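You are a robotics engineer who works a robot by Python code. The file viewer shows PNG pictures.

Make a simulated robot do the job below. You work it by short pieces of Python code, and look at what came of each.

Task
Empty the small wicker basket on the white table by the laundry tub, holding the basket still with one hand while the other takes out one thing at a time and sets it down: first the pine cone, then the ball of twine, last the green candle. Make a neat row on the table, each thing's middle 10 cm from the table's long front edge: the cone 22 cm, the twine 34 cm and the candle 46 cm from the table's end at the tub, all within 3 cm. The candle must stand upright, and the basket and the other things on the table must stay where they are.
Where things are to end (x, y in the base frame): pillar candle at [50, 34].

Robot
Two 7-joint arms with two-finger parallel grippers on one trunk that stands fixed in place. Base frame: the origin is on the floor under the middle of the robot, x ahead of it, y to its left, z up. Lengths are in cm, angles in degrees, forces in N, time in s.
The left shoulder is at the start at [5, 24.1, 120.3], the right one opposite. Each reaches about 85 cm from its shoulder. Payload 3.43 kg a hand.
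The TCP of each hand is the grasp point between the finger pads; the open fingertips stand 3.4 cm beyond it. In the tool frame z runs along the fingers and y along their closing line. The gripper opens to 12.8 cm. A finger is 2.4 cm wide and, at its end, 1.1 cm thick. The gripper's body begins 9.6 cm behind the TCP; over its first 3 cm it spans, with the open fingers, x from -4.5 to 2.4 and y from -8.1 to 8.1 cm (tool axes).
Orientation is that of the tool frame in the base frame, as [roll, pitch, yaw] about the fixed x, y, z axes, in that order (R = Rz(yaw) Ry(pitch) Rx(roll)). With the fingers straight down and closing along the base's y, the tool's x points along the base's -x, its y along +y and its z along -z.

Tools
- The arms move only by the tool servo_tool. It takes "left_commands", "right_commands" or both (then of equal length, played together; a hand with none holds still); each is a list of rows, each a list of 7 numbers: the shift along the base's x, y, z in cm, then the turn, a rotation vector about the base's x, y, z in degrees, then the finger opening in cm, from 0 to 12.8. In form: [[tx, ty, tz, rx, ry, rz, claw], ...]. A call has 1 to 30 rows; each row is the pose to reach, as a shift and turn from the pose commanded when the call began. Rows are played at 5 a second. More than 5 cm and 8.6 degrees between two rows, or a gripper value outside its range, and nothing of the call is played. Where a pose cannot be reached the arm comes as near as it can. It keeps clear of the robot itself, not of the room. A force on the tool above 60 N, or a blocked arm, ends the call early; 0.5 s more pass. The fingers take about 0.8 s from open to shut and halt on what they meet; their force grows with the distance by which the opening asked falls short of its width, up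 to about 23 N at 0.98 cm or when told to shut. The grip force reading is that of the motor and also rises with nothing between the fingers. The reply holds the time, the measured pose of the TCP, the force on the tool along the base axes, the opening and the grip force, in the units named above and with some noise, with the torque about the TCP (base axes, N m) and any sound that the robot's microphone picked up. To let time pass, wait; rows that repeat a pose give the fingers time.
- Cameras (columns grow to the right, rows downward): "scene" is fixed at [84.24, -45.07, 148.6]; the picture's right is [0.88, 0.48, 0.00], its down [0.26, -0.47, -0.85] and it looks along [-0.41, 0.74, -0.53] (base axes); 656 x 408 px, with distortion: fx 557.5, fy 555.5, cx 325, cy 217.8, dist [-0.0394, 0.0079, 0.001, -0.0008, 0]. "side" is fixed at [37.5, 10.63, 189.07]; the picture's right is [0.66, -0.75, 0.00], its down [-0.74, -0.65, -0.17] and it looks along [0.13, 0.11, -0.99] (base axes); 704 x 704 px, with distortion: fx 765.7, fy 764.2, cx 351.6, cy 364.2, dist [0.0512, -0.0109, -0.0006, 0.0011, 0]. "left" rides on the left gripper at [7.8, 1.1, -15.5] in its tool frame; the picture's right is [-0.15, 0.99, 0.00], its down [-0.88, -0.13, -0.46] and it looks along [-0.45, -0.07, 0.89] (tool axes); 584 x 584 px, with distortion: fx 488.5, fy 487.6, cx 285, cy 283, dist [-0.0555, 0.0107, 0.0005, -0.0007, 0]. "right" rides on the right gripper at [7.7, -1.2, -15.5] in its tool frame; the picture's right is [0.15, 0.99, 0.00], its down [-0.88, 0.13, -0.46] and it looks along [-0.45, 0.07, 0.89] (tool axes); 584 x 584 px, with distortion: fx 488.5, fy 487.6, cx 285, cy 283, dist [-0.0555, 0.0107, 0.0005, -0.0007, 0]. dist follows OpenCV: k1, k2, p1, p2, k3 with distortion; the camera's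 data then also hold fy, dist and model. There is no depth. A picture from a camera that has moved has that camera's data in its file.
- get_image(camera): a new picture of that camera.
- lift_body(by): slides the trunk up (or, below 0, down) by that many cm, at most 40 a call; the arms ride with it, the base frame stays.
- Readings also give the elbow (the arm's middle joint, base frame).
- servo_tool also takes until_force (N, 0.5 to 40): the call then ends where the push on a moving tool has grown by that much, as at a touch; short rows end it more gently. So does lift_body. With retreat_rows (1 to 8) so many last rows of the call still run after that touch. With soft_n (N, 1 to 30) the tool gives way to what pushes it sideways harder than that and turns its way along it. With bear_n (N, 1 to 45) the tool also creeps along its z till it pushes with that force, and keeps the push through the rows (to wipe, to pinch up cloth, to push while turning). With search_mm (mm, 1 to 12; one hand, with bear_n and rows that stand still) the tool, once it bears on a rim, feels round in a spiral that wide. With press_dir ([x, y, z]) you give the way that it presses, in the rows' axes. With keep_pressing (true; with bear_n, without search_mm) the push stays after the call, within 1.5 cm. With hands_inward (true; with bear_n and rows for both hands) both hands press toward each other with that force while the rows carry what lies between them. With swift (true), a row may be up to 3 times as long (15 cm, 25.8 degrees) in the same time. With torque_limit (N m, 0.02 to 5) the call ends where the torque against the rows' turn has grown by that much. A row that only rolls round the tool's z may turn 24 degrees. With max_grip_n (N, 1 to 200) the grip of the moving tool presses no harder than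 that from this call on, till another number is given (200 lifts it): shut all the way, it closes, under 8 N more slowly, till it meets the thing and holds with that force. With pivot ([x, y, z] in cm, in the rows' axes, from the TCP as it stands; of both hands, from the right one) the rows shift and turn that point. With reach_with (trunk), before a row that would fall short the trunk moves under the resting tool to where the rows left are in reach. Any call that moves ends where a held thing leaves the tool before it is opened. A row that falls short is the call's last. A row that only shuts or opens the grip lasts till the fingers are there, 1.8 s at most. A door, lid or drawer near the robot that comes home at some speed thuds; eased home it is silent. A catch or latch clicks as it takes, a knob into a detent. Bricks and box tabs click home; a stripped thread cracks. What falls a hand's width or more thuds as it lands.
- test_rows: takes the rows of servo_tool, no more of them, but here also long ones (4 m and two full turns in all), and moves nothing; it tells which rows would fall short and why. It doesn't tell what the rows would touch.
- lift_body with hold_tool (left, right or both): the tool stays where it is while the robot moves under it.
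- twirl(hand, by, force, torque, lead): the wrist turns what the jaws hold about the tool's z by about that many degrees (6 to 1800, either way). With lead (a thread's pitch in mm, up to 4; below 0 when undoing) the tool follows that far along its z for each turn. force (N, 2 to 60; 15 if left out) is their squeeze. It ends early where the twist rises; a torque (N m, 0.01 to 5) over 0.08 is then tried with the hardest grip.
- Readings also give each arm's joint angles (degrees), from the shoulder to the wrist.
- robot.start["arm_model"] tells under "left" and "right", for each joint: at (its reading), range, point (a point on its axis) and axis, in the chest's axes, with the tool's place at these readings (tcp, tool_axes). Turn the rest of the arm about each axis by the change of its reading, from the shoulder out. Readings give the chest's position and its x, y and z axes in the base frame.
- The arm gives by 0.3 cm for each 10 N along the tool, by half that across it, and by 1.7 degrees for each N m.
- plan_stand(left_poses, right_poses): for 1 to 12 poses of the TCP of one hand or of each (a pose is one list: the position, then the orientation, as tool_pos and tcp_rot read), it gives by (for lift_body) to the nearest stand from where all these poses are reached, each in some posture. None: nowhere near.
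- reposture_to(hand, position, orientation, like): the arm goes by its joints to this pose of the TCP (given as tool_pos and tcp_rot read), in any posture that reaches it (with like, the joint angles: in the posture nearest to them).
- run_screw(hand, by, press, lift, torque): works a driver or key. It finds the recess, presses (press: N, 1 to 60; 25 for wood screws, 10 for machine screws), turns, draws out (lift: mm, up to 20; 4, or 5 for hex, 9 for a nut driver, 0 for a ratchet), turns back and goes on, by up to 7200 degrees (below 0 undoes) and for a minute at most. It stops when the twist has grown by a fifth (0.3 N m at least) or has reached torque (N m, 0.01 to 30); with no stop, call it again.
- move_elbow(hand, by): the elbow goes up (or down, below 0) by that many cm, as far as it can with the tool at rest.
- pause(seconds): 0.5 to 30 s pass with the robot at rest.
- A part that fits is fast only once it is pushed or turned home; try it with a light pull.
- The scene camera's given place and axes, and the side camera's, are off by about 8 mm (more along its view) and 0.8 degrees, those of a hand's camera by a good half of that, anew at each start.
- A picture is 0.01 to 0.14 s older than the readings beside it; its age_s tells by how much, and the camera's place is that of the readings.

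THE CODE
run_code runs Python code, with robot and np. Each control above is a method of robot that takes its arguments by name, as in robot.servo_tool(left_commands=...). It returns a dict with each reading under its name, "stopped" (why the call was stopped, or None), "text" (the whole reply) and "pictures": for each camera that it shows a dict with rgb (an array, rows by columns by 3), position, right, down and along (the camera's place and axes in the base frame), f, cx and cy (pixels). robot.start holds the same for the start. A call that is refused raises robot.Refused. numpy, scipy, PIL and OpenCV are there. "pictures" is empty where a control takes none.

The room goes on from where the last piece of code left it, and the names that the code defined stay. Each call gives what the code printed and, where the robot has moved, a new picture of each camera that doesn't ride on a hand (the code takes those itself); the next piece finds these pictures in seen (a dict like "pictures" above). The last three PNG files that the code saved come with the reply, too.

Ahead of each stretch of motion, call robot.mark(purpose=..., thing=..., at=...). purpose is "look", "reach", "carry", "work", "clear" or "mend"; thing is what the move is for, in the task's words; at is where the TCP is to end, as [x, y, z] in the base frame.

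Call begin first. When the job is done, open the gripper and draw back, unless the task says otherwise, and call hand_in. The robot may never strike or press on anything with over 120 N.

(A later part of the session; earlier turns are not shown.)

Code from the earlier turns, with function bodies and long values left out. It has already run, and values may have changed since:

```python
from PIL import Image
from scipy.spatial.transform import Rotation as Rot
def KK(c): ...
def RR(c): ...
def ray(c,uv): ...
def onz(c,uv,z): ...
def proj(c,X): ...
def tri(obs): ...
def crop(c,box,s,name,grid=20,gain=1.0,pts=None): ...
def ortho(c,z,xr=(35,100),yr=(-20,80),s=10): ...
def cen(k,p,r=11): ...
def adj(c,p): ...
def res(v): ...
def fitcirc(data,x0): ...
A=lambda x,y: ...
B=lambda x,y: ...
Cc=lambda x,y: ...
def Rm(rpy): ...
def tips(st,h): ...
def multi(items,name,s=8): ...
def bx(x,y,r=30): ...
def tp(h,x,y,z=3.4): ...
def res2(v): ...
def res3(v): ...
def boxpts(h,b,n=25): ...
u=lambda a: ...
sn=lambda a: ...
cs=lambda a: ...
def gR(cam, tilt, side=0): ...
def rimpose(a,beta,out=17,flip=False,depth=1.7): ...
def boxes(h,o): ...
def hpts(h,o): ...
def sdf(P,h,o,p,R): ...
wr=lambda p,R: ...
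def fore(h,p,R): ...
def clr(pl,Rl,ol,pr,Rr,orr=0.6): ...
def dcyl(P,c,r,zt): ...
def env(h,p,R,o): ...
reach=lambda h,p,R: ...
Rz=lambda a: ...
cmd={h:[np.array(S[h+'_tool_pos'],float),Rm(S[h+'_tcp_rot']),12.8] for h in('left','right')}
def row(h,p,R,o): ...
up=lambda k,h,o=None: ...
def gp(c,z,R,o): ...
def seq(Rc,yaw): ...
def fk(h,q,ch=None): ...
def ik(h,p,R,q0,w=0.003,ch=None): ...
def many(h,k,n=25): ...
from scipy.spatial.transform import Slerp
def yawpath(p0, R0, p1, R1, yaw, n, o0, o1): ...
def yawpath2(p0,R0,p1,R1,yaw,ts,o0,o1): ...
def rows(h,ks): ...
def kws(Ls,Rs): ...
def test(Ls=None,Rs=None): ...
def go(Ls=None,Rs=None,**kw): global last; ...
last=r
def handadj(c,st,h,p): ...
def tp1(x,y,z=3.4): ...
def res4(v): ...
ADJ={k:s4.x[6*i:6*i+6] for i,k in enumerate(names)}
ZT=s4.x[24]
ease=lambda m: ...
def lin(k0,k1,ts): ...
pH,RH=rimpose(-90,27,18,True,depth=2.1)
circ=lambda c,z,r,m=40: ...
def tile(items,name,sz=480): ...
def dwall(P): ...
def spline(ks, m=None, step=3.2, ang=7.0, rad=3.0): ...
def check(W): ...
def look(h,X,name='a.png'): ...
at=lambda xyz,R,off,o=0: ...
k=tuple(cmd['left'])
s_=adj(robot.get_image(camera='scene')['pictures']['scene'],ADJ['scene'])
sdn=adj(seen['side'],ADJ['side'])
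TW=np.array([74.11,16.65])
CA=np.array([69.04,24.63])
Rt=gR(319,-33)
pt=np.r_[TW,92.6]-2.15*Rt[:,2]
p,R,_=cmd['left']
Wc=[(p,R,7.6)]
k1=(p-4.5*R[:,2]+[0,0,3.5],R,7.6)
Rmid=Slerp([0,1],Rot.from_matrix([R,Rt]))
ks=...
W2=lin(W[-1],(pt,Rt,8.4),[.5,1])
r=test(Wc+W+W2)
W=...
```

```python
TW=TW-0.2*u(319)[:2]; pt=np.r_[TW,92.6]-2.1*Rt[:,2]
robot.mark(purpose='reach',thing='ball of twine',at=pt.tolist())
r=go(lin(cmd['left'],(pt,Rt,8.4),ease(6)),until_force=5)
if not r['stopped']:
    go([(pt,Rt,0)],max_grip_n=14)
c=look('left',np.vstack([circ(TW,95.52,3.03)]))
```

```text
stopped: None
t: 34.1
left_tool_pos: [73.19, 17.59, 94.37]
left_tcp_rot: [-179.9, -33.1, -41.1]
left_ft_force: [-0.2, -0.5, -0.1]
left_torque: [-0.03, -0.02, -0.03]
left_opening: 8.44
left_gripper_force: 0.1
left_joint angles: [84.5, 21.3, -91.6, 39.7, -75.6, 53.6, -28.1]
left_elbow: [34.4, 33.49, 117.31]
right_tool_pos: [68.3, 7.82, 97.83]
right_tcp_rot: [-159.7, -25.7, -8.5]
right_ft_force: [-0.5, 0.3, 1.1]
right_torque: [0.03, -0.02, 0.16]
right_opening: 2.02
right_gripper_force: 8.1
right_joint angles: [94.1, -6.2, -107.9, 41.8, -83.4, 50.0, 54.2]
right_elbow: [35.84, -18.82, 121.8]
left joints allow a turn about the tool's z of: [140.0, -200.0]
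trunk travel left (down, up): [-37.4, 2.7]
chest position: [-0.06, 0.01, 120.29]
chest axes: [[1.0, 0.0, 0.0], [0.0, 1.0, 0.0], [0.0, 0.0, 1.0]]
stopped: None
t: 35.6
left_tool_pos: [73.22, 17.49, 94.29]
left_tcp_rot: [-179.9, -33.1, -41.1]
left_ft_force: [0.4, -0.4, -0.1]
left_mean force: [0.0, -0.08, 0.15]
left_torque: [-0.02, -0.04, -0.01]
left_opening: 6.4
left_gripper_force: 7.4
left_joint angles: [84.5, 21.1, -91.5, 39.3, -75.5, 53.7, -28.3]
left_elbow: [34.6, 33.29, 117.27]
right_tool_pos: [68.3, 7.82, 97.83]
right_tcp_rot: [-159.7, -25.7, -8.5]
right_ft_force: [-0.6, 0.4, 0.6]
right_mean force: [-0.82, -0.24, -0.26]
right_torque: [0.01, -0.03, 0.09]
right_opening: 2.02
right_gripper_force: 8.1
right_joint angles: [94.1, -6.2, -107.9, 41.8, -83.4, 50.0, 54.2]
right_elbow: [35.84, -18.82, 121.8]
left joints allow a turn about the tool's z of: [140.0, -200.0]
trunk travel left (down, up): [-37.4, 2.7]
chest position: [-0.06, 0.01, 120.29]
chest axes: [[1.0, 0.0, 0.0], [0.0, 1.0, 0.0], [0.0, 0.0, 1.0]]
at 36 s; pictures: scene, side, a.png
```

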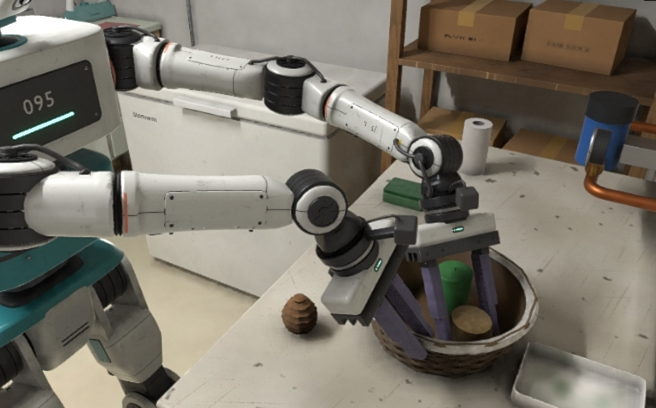

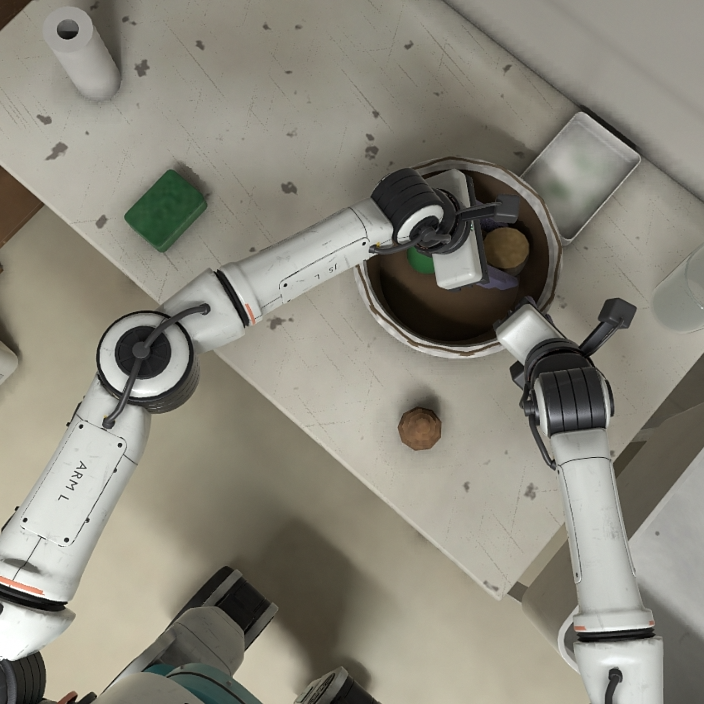

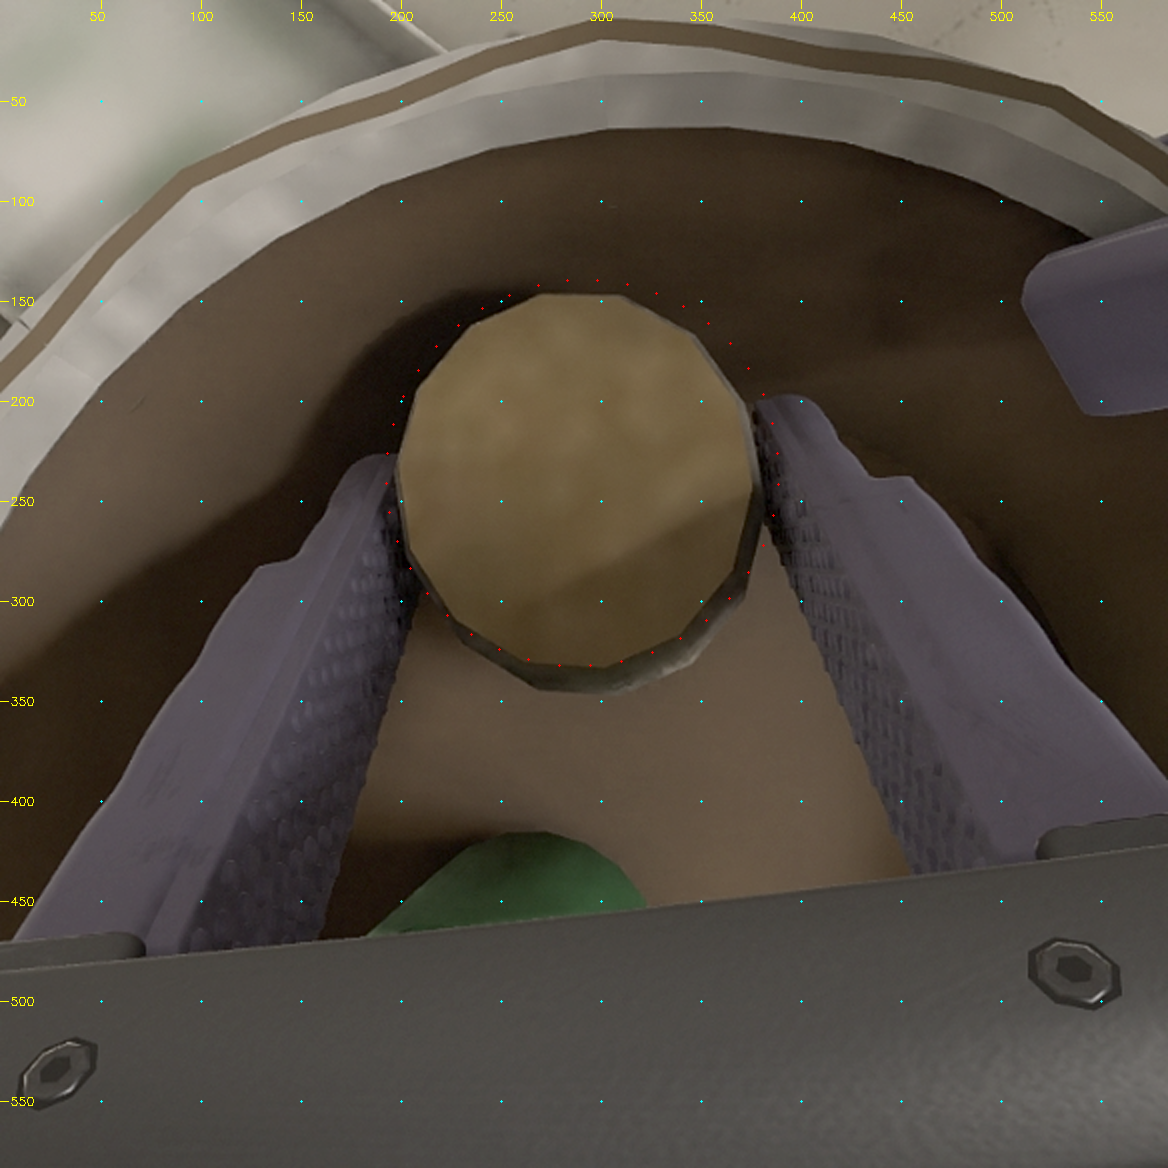

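```python
offt=Rt.T@(np.r_[TW,92.6]-pt)
Rp=Rz(18)@Rt
ks=[tuple(cmd['left']),at([72.4,18.0,104],Rt,offt),at([49.4,22,104.5],Rp,offt),at([50,22,93.2],Rp,offt)]
W=spline(ks,step=3.0)
check([(k[0],k[1],6.4) for k in W]); r=test(W)
Pb=np.vstack([circ((k[0]+k[1]@offt)[:2],(k[0]+k[1]@offt)[2]+dz,3.4) for k in W for dz in(-3.7,0,3)])
print('twine to candle',dcyl(Pb,CA,2.8,97.5).min(),'to wall',dwall(Pb[360:]).min())
if 'every row' in r['text']:
    robot.mark(purpose='carry',thing='ball of twine',at=at([50,22,92],Rp,offt)[0].tolist())
    go(W)
    c=look('left',np.vstack([circ([50,22],96.1,3.03)]))
    s_=adj(robot.get_image(camera='scene')['pictures']['scene'],ADJ['scene'])
```

```text
18 hands 2.5 wall,cone,twine,candle,floor [ 1.5  4.6 -0.3  1.9  2.7] reach 58.5
every row is in reach
twine to candle 1.6787753627047124 to wall 2.5070809479421134
stopped: stopped in row 6 (left hand): the held thing left the tool; the commanded pose is now the measured one
t: 37.3
left_tool_pos: [70.09, 18.88, 105.31]
left_tcp_rot: [-179.8, -33.1, -40.3]
left_ft_force: [0.6, -0.4, 0.4]
left_torque: [0.04, -0.03, 0.01]
left_opening: 5.32
left_gripper_force: 0.0
left_joint angles: [97.2, 31.4, -94.6, 57.6, -75.8, 60.4, -16.2]
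left_elbow: [32.15, 38.7, 123.67]
right_tool_pos: [68.29, 7.81, 97.83]
right_tcp_rot: [-159.7, -25.7, -8.6]
right_ft_force: [-0.4, -0.9, 0.4]
right_torque: [0.06, -0.01, 0.12]
right_opening: 2.02
right_gripper_force: 7.8
right_joint angles: [94.2, -6.1, -107.8, 41.9, -83.4, 50.0, 54.2]
right_elbow: [35.97, -19.01, 121.87]
left joints allow a turn about the tool's z of: [150.0, -190.0]
trunk travel left (down, up): [-37.3, 2.8]
chest position: [-0.01, -0.12, 120.12]
chest axes: [[1.0, 0.0, 0.0], [0.0, 1.0, 0.0001], [0.0, -0.0001, 1.0]]
stopped in row 6 (left hand): the held thing left the tool; the commanded pose is now the measured one
at 38 s; pictures: scene, side, a.png
```

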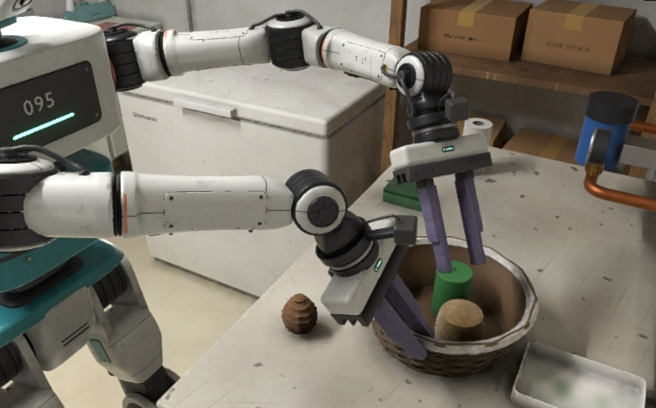

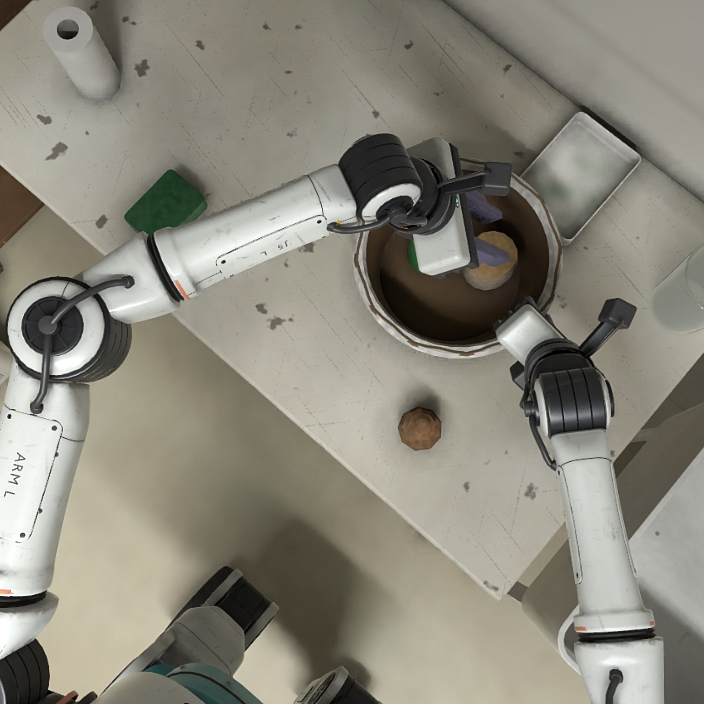

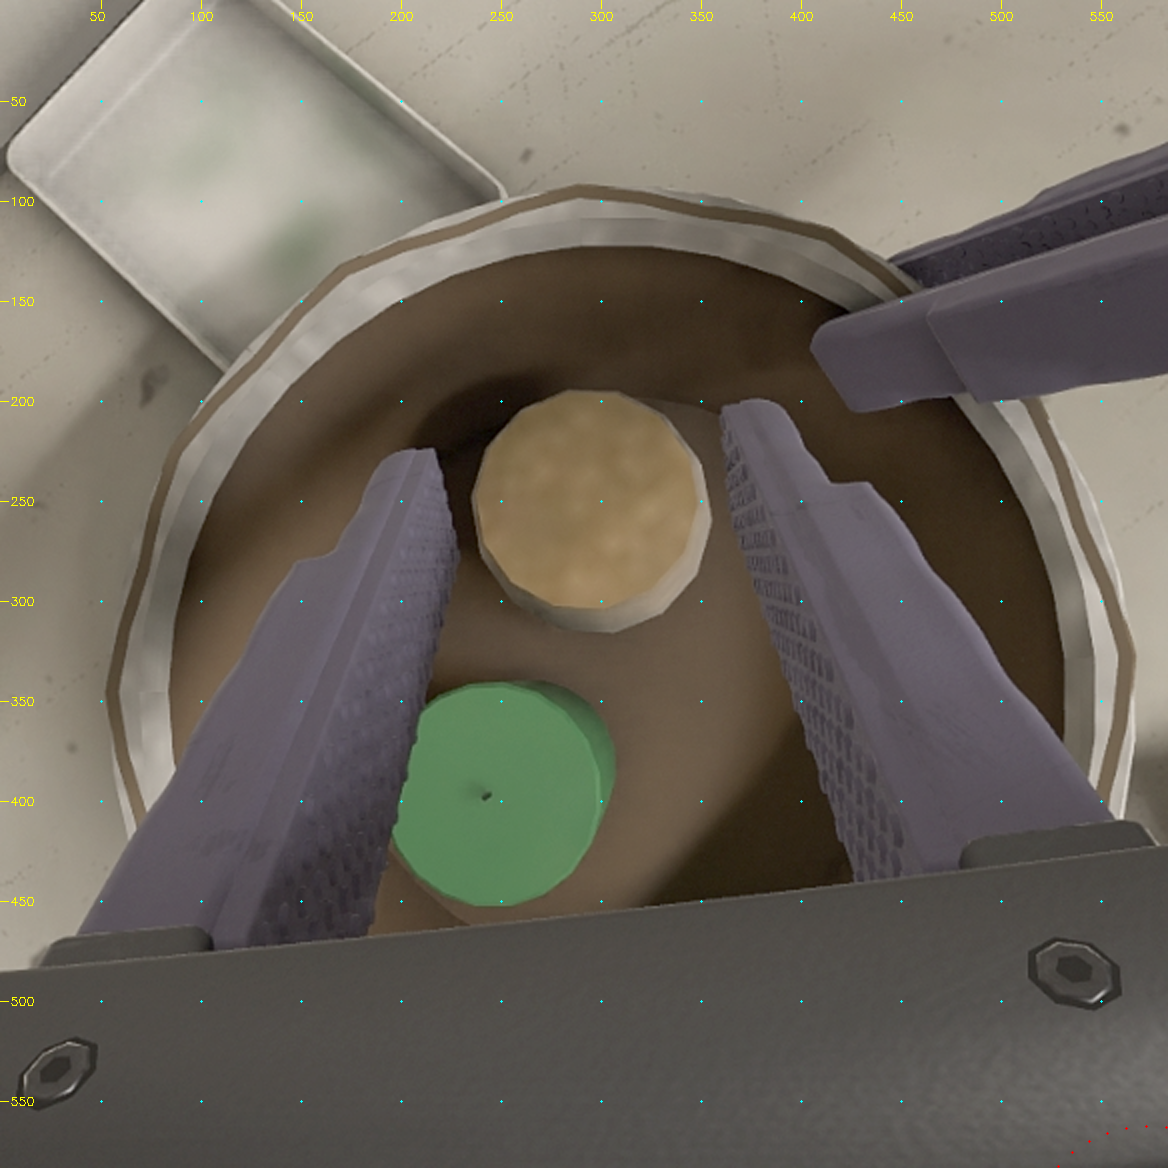

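```python
scn=adj(seen['scene'],ADJ['scene'])
cr=handadj(robot.get_image(camera='right')['pictures']['right'],last,'right',ADJ['right'])
Xl=onz(c,(293.5,249.5),95.52); print(Xl, 'candle',onz(c,(246,397),96.73))
TW=Xl[:2]
X=np.vstack([circ(TW,95.52,3.03),circ(TW,92.2,3.5),circ(TW,88.9,3.03),circ(CA,96.73,2.78)]);cc=np.r_[TW,92]
tile([(c,cc,110,X),(scn,cc,45,X),(adj(seen['side'],ADJ['side']),cc,50,X),(cr,cc,140,X)],'b.png')
for cam,tilt in[(310,-30),(315,-28),(320,-26),(325,-24),(330,-23)]:
  for off in (0.5,0.9):
    Rl=gR(cam,tilt); pl=np.r_[TW,92.3]-off*Rl[:,2]
    print(cam,tilt,off,'reach',round(reach('left',pl,Rl),1),np.min([env('left',pl-h*Rl[:,2],Rl,8.4) for h in range(10)],0),[round(float(clr(pl-h*Rl[:,2],Rl,8.4,pH,RH,2.1)),1) for h in(0,3,6,10)])
```

```text
[72.53364646 17.58370823 95.52      ] candle [69.04818204 24.74780713 96.73      ]
310 -30 0.5 reach 60.3 [ 0.5 13.9  0.8  1.3  0.4] [2.8, 3.1, 3.7, 5.6]
310 -30 0.9 reach 60.1 [ 0.7 14.   0.8  1.3  0.7] [2.8, 3.1, 3.9, 5.8]
315 -28 0.5 reach 59.9 [ 0.7 13.6  0.8  1.1  0.4] [2.4, 2.8, 3.2, 4.9]
315 -28 0.9 reach 59.8 [ 1.  13.7  0.8  1.1  0.7] [2.4, 2.8, 3.4, 5.1]
320 -26 0.5 reach 59.8 [ 0.8 13.4  0.8  0.8  0.4] [2.0, 2.5, 2.8, 4.3]
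320 -26 0.9 reach 59.6 [ 1.1 13.4  0.8  0.9  0.7] [2.0, 2.5, 2.9, 4.5]
325 -24 0.5 reach 59.8 [ 0.6 13.3  0.8  0.7  0.4] [1.7, 2.1, 2.4, 3.8]
325 -24 0.9 reach 59.6 [ 0.9 13.4  0.8  0.7  0.7] [1.7, 2.3, 2.6, 4.0]
330 -23 0.5 reach 59.7 [ 0.4 13.3  0.8  0.5  0.4] [1.6, 1.8, 2.2, 3.4]
330 -23 0.9 reach 59.5 [ 0.7 13.4  0.8  0.4  0.7] [1.6, 2.0, 2.3, 3.6]
at 40 s; pictures: b.png
```

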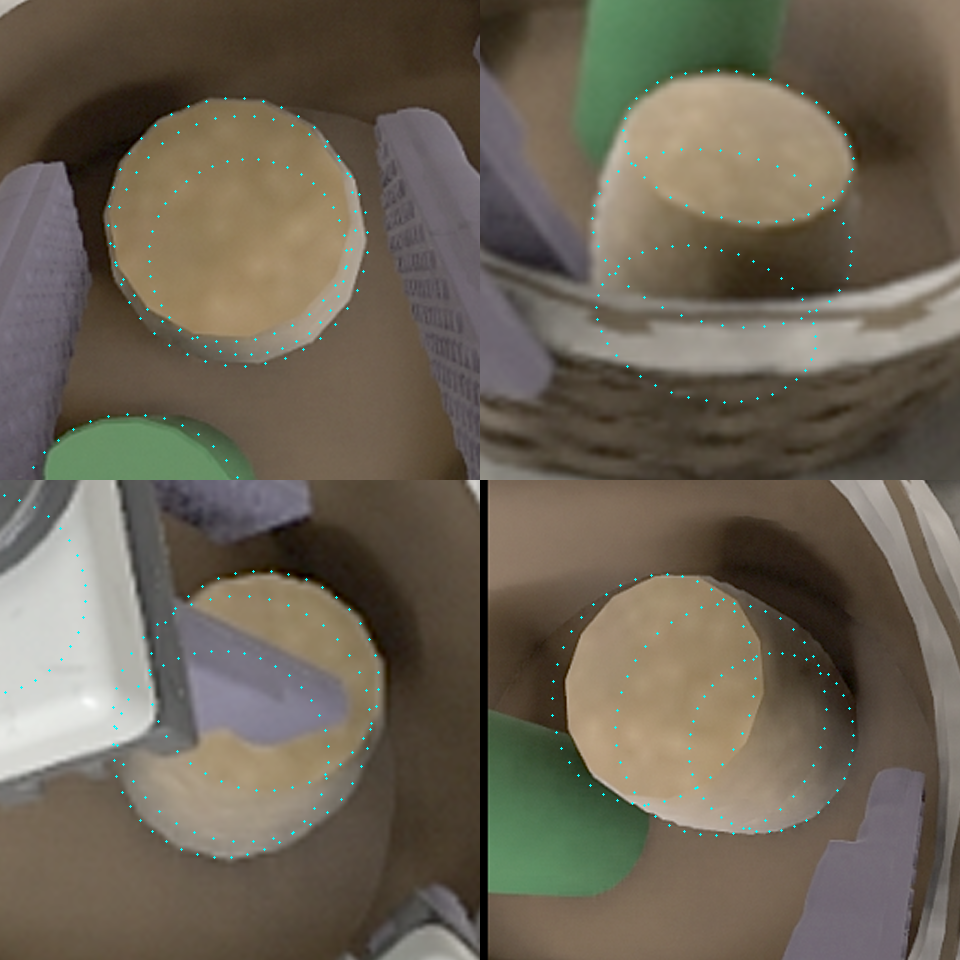

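```python
TW=np.array([72.55,17.5]); CA=np.array([69.04,24.68])
Rt=gR(315,-28); pt=np.r_[TW,92.3]-0.6*Rt[:,2]
k0=(cmd['left'][0],cmd['left'][1],8.4); pre=(pt-6.5*Rt[:,2],Rt,8.4)
W=lin(k0,pre,[.05,.2,.45,.75,1]); W2=lin(pre,(pt,Rt,8.4),np.linspace(0,1,6)[1:]); check(W+W2); r=test(W+W2)
if 'every row' in r['text']:
    robot.mark(purpose='mend',thing='ball of twine',at=pt.tolist())
    r=go(W)
    if not r['stopped']: r=go(W2,until_force=5)
    if not r['stopped']: r=go([(pt,Rt,0)]*3,max_grip_n=14)
    c=look('left',np.vstack([circ(TW,95.52,3.03)]))
    c=look('right',np.vstack([circ(TW,95.52,3.03)]),'b.png')
```

```text
10 hands 2.3 wall,cone,twine,candle,floor [ 0.8 13.6  0.8  1.1  0.5] reach 59.9
every row is in reach
stopped: None
t: 41.5
left_tool_pos: [70.08, 19.95, 98.51]
left_tcp_rot: [180.0, -28.0, -44.9]
left_ft_force: [1.2, -0.6, -0.5]
left_torque: [0.02, 0.02, 0.03]
left_opening: 8.42
left_gripper_force: 0.0
left_joint angles: [90.9, 26.9, -94.2, 47.4, -74.1, 62.5, -27.9]
left_elbow: [33.41, 36.44, 120.77]
right_tool_pos: [68.28, 7.81, 97.83]
right_tcp_rot: [-159.7, -25.8, -8.4]
right_ft_force: [0.1, -0.1, -0.1]
right_torque: [0.01, -0.04, 0.1]
right_opening: 2.01
right_gripper_force: 8.2
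right_joint angles: [94.2, -6.0, -107.8, 42.1, -83.4, 49.9, 54.1]
right_elbow: [35.45, -19.46, 121.79]
left joints allow a turn about the tool's z of: [140.0, -200.0]
trunk travel left (down, up): [-37.3, 2.8]
chest position: [-0.01, -0.11, 120.12]
chest axes: [[1.0, 0.0, 0.0], [0.0, 1.0, 0.0], [0.0, 0.0, 1.0]]
stopped: None
t: 44.6
left_tool_pos: [72.42, 17.76, 92.88]
left_tcp_rot: [180.0, -28.0, -44.9]
left_ft_force: [-0.1, 0.6, -0.5]
left_torque: [0.04, -0.01, -0.04]
left_opening: 8.42
left_gripper_force: 0.0
left_joint angles: [84.5, 16.8, -92.8, 31.3, -73.0, 59.5, -35.5]
left_elbow: [35.21, 31.07, 117.37]
right_tool_pos: [68.28, 7.81, 97.83]
right_tcp_rot: [-159.7, -25.8, -8.4]
right_ft_force: [-0.7, -0.5, -0.1]
right_torque: [0.03, -0.03, 0.11]
right_opening: 2.01
right_gripper_force: 7.8
right_joint angles: [94.2, -6.0, -107.8, 42.1, -83.4, 49.9, 54.0]
right_elbow: [35.45, -19.46, 121.79]
left joints allow a turn about the tool's z of: [130.0, -210.0]
trunk travel left (down, up): [-37.3, 2.8]
chest position: [-0.01, -0.11, 120.12]
chest axes: [[1.0, 0.0, 0.0], [0.0, 1.0, 0.0], [0.0, 0.0, 1.0]]
stopped: None
t: 46.9
left_tool_pos: [72.42, 17.73, 92.88]
left_tcp_rot: [180.0, -28.0, -44.9]
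left_ft_force: [0.2, 0.2, -0.4]
left_mean force: [-0.07, 0.13, -0.05]
left_torque: [-0.01, 0.02, 0.0]
left_opening: 5.8
left_gripper_force: 12.2
left_joint angles: [84.5, 16.8, -92.9, 31.5, -73.1, 59.4, -35.4]
left_elbow: [35.0, 31.12, 117.38]
right_tool_pos: [68.28, 7.81, 97.82]
right_tcp_rot: [-159.7, -26.0, -8.2]
right_ft_force: [0.3, -0.1, 0.0]
right_mean force: [-0.54, -0.3, -0.04]
right_torque: [0.03, 0.0, 0.07]
right_opening: 2.05
right_gripper_force: 8.4
right_joint angles: [94.2, -5.9, -107.7, 42.2, -83.4, 49.9, 53.9]
right_elbow: [35.45, -19.46, 121.79]
left joints allow a turn about the tool's z of: [130.0, -210.0]
trunk travel left (down, up): [-37.3, 2.8]
chest position: [-0.01, -0.11, 120.12]
chest axes: [[1.0, 0.0, 0.0], [0.0, 1.0, 0.0], [0.0, 0.0, 1.0]]
at 47 s; pictures: scene, side, a.png, b.png
```

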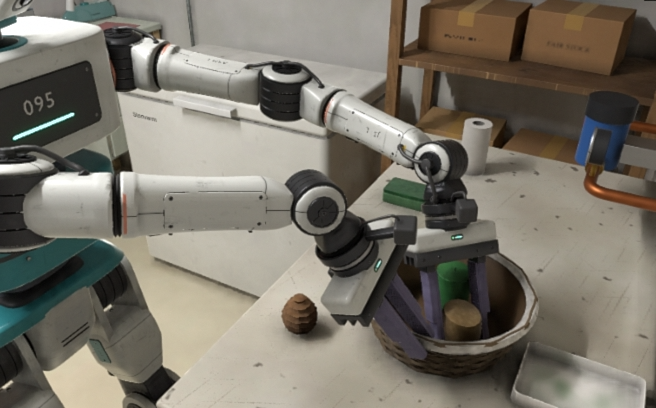

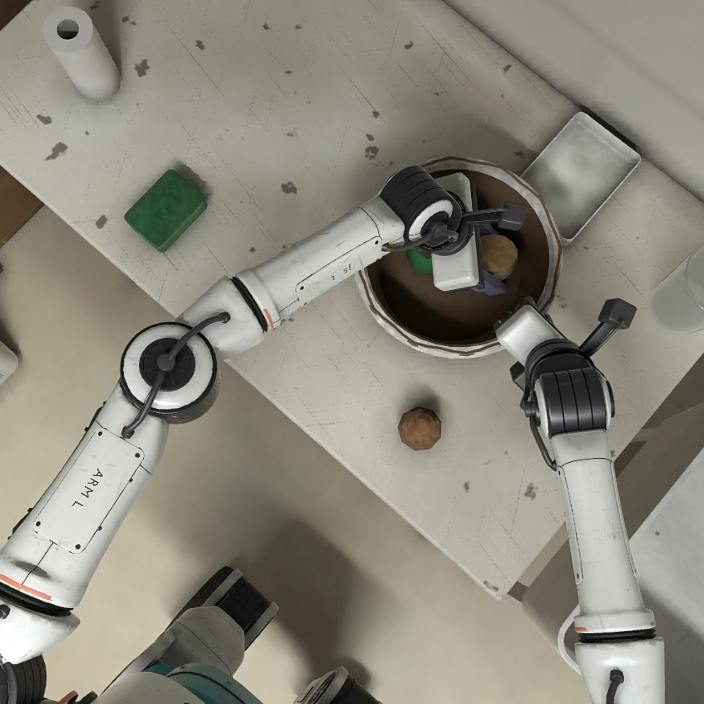

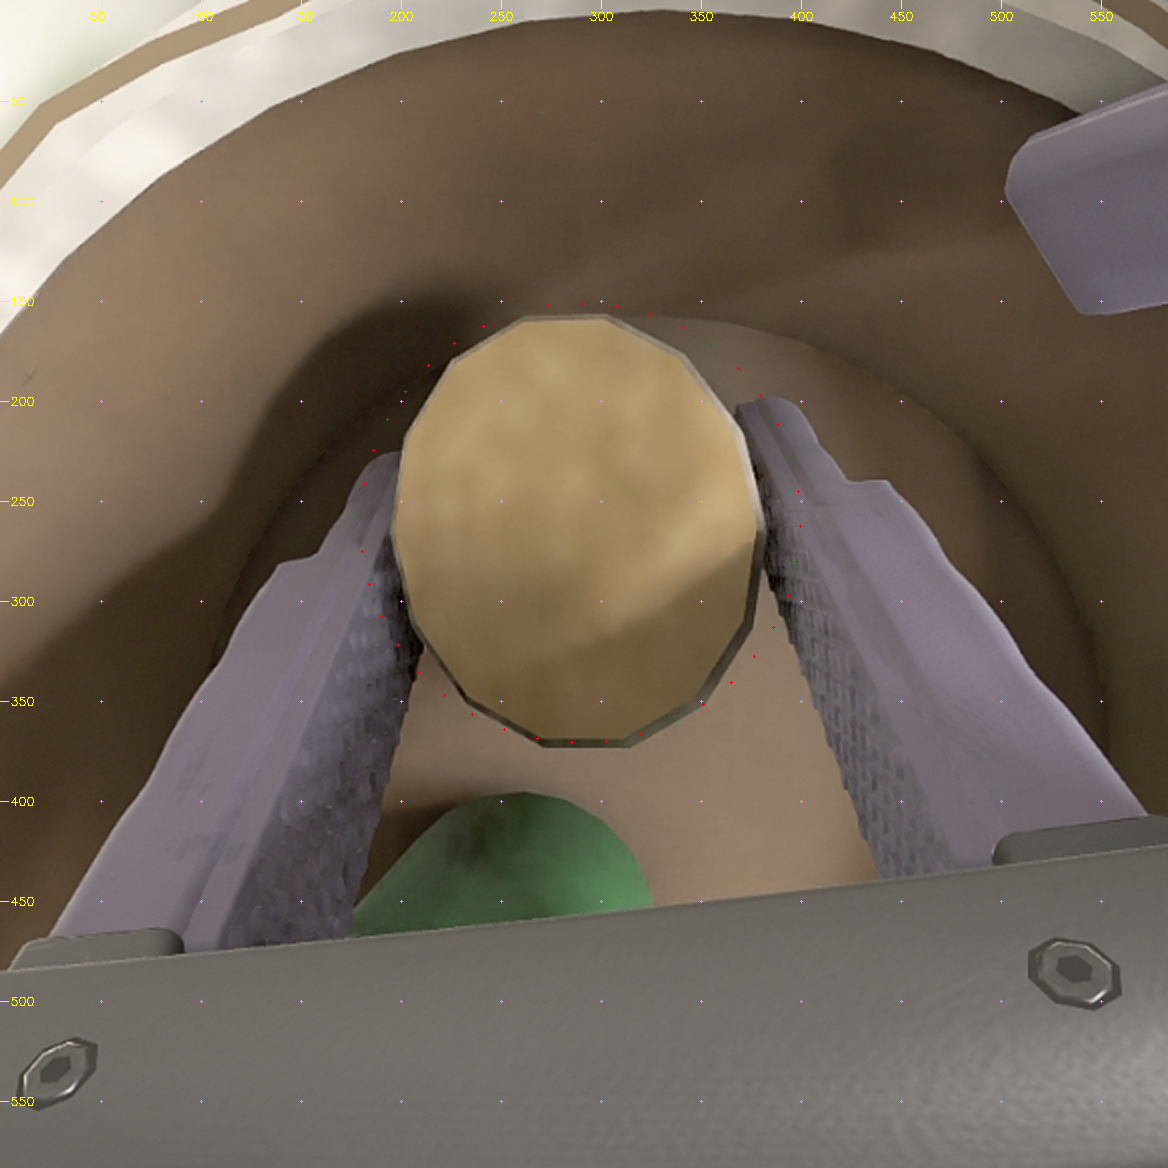

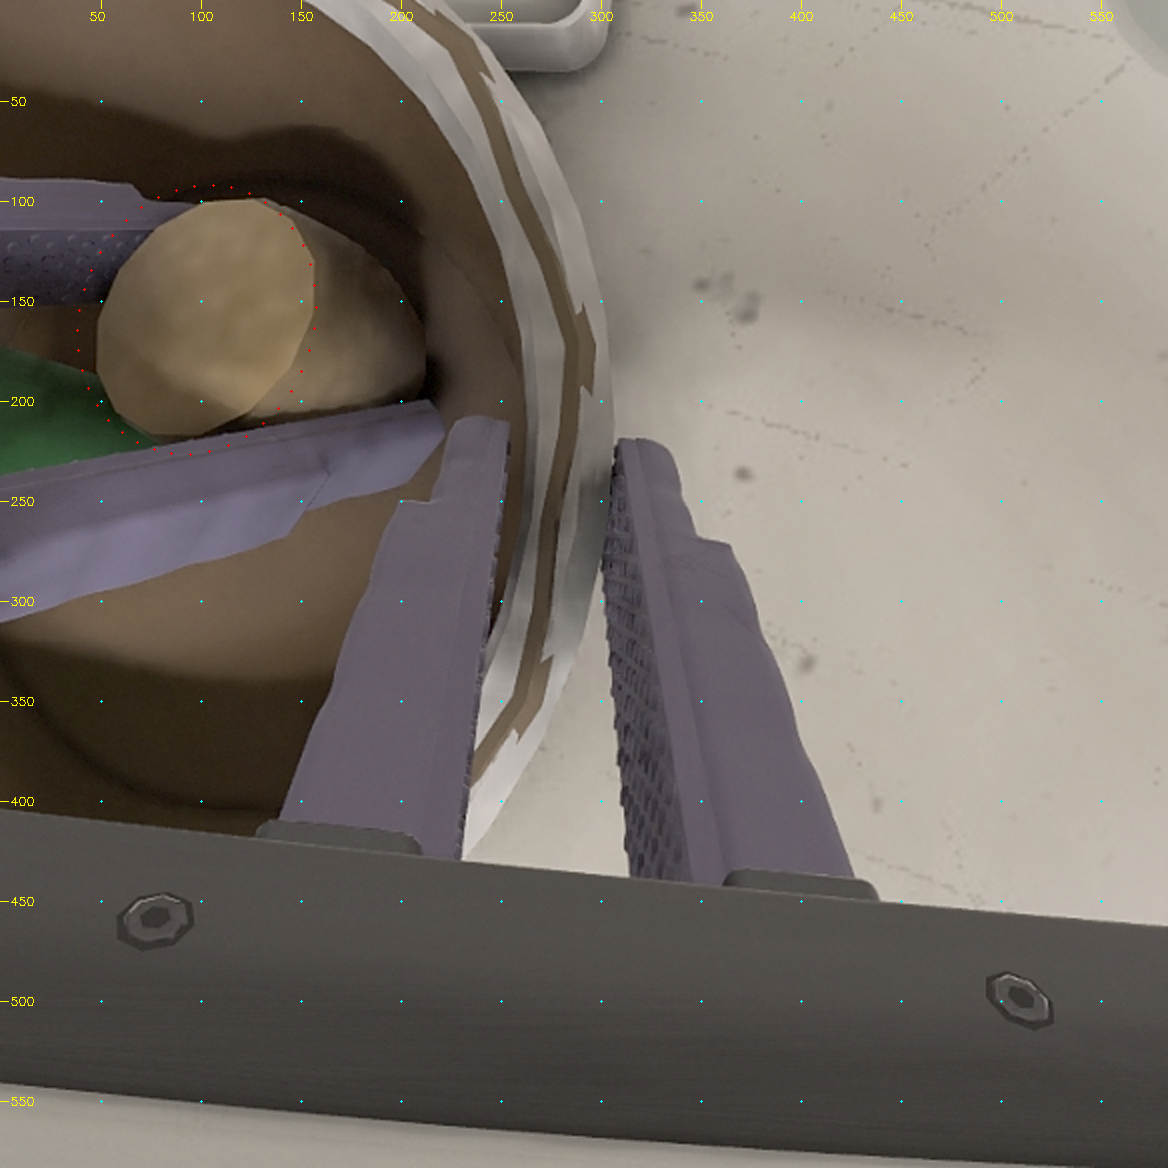

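```python
ref=robot.get_image(camera='left')['pictures']['left']['rgb']
offt=Rt.T@(np.r_[TW,92.3]-pt); Rp=Rz(22)@Rt
robot.mark(purpose='carry',thing='ball of twine',at=at([50,22,91.7],Rp,offt)[0].tolist())
k=tuple(cmd['left'])
go([up(k,d) for d in(0.4,1.2,2.2,3.0)])
now=robot.get_image(camera='left')['pictures']['left']['rgb']
Image.fromarray(np.hstack([ref,now])).save('a.png')
```

```text
stopped: None
t: 48.2
left_tool_pos: [72.36, 17.71, 95.75]
left_tcp_rot: [-179.9, -28.0, -44.9]
left_ft_force: [-0.2, 0.5, -0.3]
left_torque: [0.04, -0.01, -0.03]
left_opening: 5.64
left_gripper_force: 12.4
left_joint angles: [87.5, 18.0, -92.9, 33.8, -73.4, 61.9, -33.3]
left_elbow: [35.0, 31.89, 118.93]
right_tool_pos: [68.33, 7.75, 97.79]
right_tcp_rot: [-159.7, -26.0, -8.2]
right_ft_force: [0.9, 0.1, 0.3]
right_torque: [0.0, -0.02, 0.1]
right_opening: 2.05
right_gripper_force: 8.5
right_joint angles: [94.2, -5.9, -107.7, 42.3, -83.4, 49.9, 53.9]
right_elbow: [35.69, -19.07, 121.81]
left joints allow a turn about the tool's z of: [140.0, -210.0]
trunk travel left (down, up): [-37.3, 2.8]
chest position: [0.0, -0.11, 120.12]
chest axes: [[1.0, 0.0, -0.0001], [0.0, 1.0, 0.0], [0.0001, 0.0, 1.0]]
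at 48 s; pictures: scene, side, a.png
```

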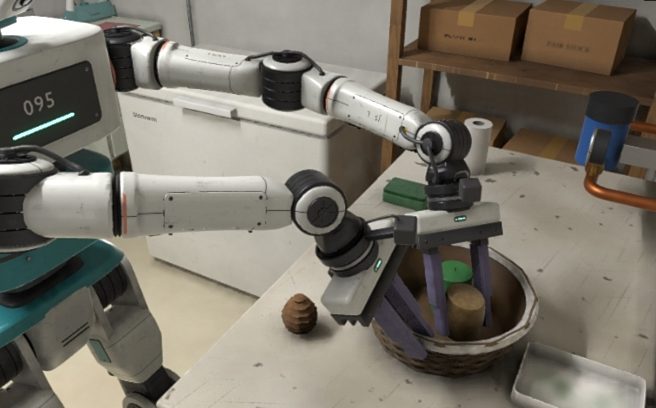

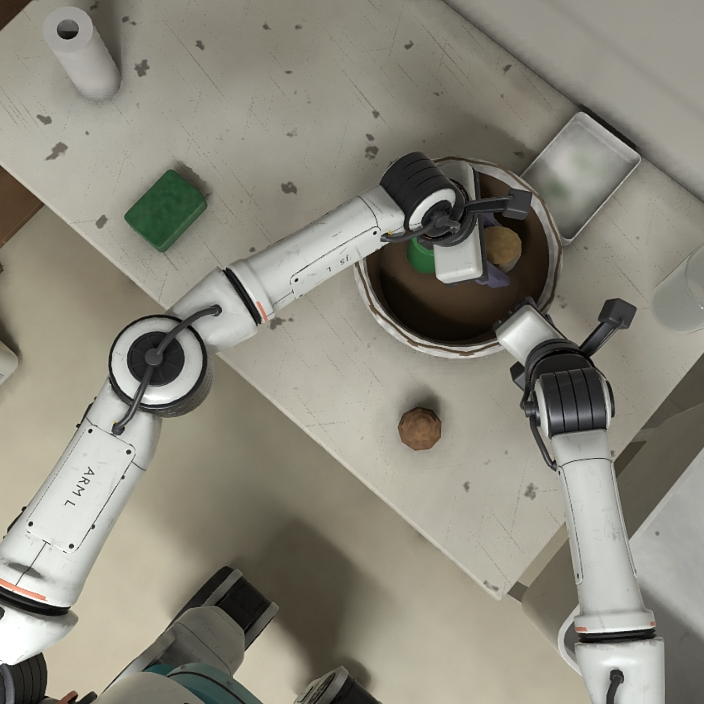

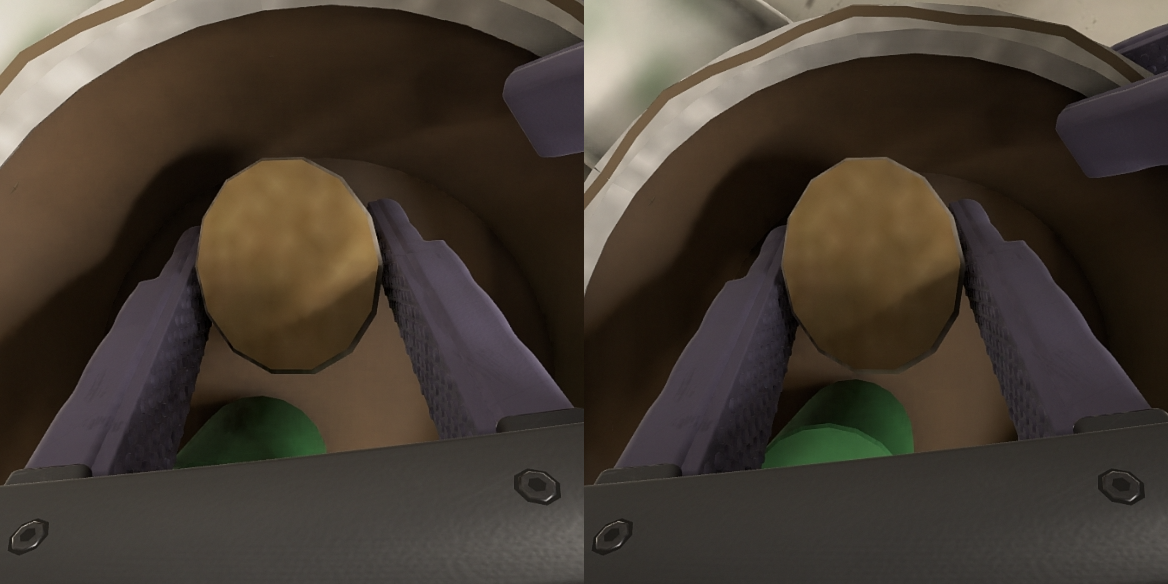

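```python
ks=[tuple(cmd['left']),at([71.8,17.7,103.3],Rt,offt),at([49.3,22,103.5],Rp,offt),at([50,22,93.0],Rp,offt)]
W=spline(ks,step=2.5)
check([(k[0],k[1],5.7) for k in W]); r=test(W)
Pb=np.vstack([circ((k[0]+k[1]@offt)[:2],(k[0]+k[1]@offt)[2]+dz,3.4) for k in W for dz in(-3.4,0,3)])
dc,dw=dcyl(Pb,CA,2.8,97).min(),dwall(Pb).min(); print('twine to candle',dc,'to wall',dw)
if 'every row' in r['text'] and min(dc,dw)>1:
    go(W)
    now=robot.get_image(camera='left')['pictures']['left']['rgb']
    Image.fromarray(np.hstack([ref,now])).save('a.png')
    s_=adj(robot.get_image(camera='scene')['pictures']['scene'],ADJ['scene'])
    crop(s_,(280,220,400,340),7,'b.png',pts=proj(s_,circ([50,22],ZT,3)))
```

```text
19 hands 2.5 wall,cone,twine,candle,floor [ 2.6  4.7 -0.7  2.6  1.2] reach 59.5
every row is in reach
twine to candle 1.5029736114069019 to wall 2.312519371927971
stopped: None
t: 52.3
left_tool_pos: [49.6, 22.19, 93.59]
left_tcp_rot: [-179.9, -28.2, -23.1]
left_ft_force: [0.7, 0.5, -0.3]
left_torque: [0.0, 0.01, -0.03]
left_opening: 5.64
left_gripper_force: 12.6
left_joint angles: [96.7, 60.2, -109.6, 118.1, -113.2, 54.1, 43.2]
left_elbow: [21.88, 50.14, 121.41]
right_tool_pos: [68.32, 7.75, 97.79]
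right_tcp_rot: [-159.7, -26.0, -8.1]
right_ft_force: [-1.1, -0.2, -0.5]
right_torque: [0.06, -0.06, 0.14]
right_opening: 2.04
right_gripper_force: 8.8
right_joint angles: [94.2, -5.8, -107.7, 42.3, -83.4, 49.8, 53.8]
right_elbow: [35.69, -19.07, 121.81]
left joints allow a turn about the tool's z of: [220.0, -130.0]
trunk travel left (down, up): [-37.3, 2.8]
chest position: [-0.01, -0.11, 120.12]
chest axes: [[1.0, 0.0, 0.0], [0.0, 1.0, 0.0], [0.0, 0.0, 1.0]]
at 52 s; pictures: scene, side, a.png, b.png
```

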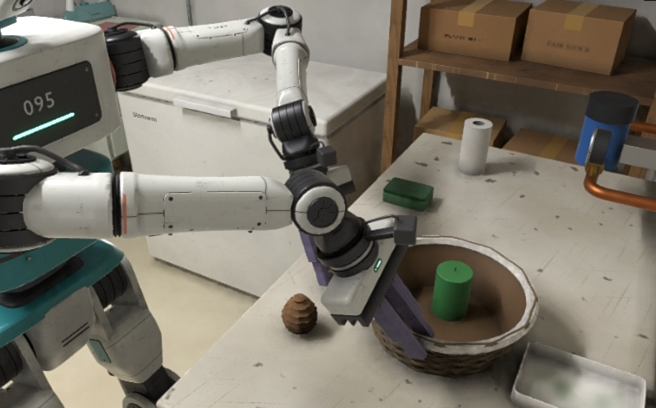

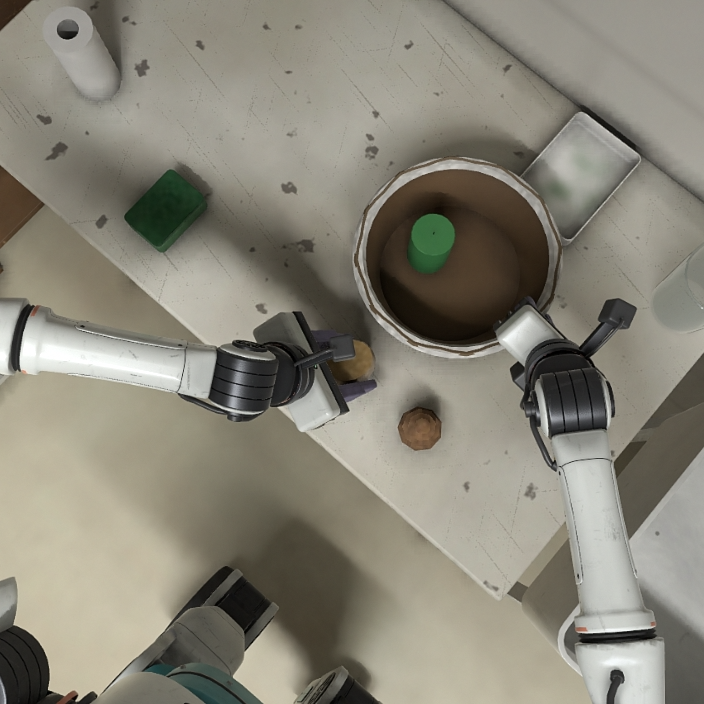

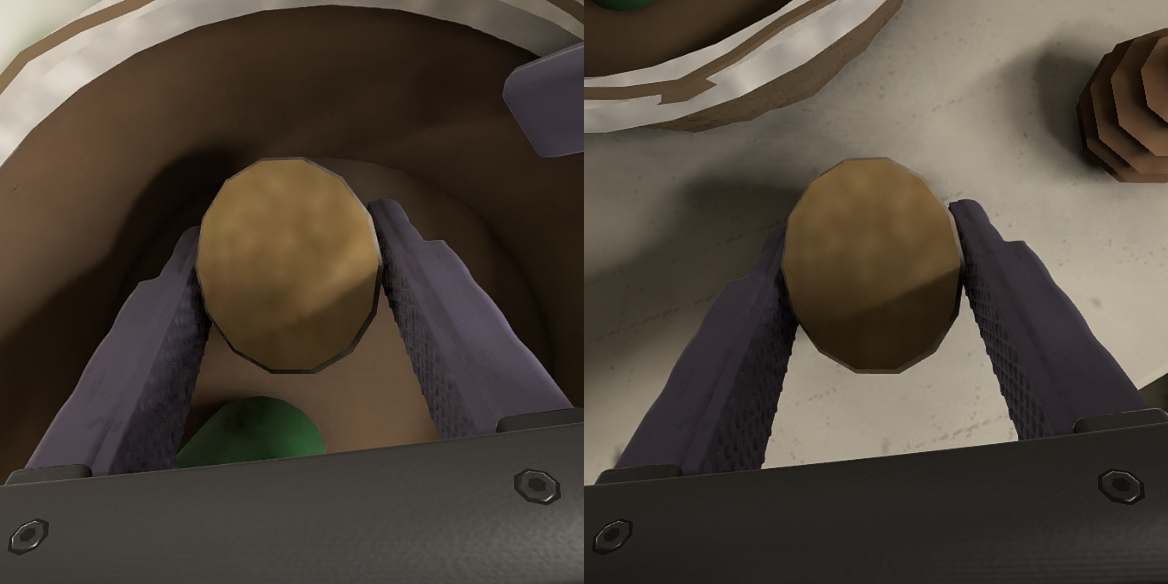

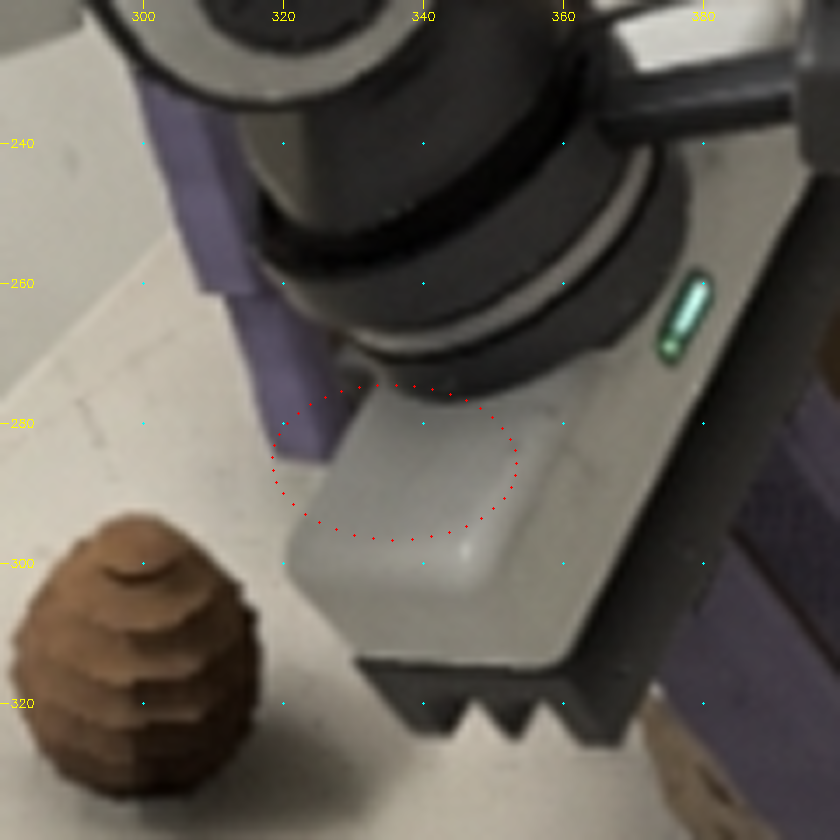

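```python
k=tuple(cmd['left'])
robot.mark(purpose='carry',thing='ball of twine',at=(k[0]-[0,0,1.3]).tolist())
r=go([up(k,-d) for d in (0.45,0.85,1.1,1.3,1.5,1.7)],until_force=2.5)
for cam,tilt in[(350,-17),(337,-18),(325,-20),(337,-22)]:
    Rl=gR(cam,tilt); pl=np.r_[CA,93.6]-0.6*Rl[:,2]
    print(cam,tilt,'reach',round(reach('left',pl,Rl),1),np.min([env('left',pl-h*Rl[:,2],Rl,7.6) for h in range(10)],0),[round(float(clr(pl-h*Rl[:,2],Rl,7.6,pH,RH,2.1)),1) for h in(0,3,6,10)])
now=robot.get_image(camera='left')['pictures']['left']['rgb']
Image.fromarray(np.hstack([ref,now])).save('a.png')
```

```text
stopped: stopped in row 5 (left hand): the force on the tool changed by as much as was asked; the commanded pose now lies on the row's line, as far along as the tool got
t: 53.9
left_tool_pos: [49.65, 22.1, 92.35]
left_tcp_rot: [-179.9, -28.2, -22.9]
left_ft_force: [-0.1, -0.9, -0.1]
left_torque: [0.02, 0.02, -0.02]
left_opening: 5.64
left_gripper_force: 12.2
left_joint angles: [96.4, 59.3, -111.5, 117.2, -114.5, 52.4, 44.2]
left_elbow: [22.47, 49.86, 121.18]
right_tool_pos: [68.32, 7.74, 97.79]
right_tcp_rot: [-159.7, -25.9, -7.8]
right_ft_force: [-0.8, 0.0, 0.2]
right_torque: [-0.02, -0.01, 0.09]
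right_opening: 2.04
right_gripper_force: 8.7
right_joint angles: [94.1, -5.7, -107.7, 42.4, -83.4, 49.7, 53.6]
right_elbow: [35.42, -19.13, 121.9]
left joints allow a turn about the tool's z of: [230.0, -130.0]
trunk travel left (down, up): [-37.4, 2.7]
chest position: [-0.01, -0.11, 120.16]
chest axes: [[1.0, 0.0, 0.0], [0.0, 1.0, 0.0], [0.0, 0.0, 1.0]]
stopped in row 5 (left hand): the force on the tool changed by as much as was asked; the commanded pose now lies on the row's line, as far along as the tool got
350 -17 reach 57.2 [ 0.9 15.  -0.3  1.   1.8] [8.0, 8.0, 8.2, 8.8]
337 -18 reach 57.4 [ 1.  15.1  0.6  1.   1.8] [8.3, 8.6, 9.1, 9.6]
325 -20 reach 57.6 [ 1.2 15.4  1.5  1.   1.8] [9.0, 9.3, 10.1, 10.7]
337 -22 reach 56.0 [ 1.  14.7  0.4  1.   1.8] [8.4, 8.8, 9.4, 9.8]
at 54 s; pictures: scene, side, a.png
```

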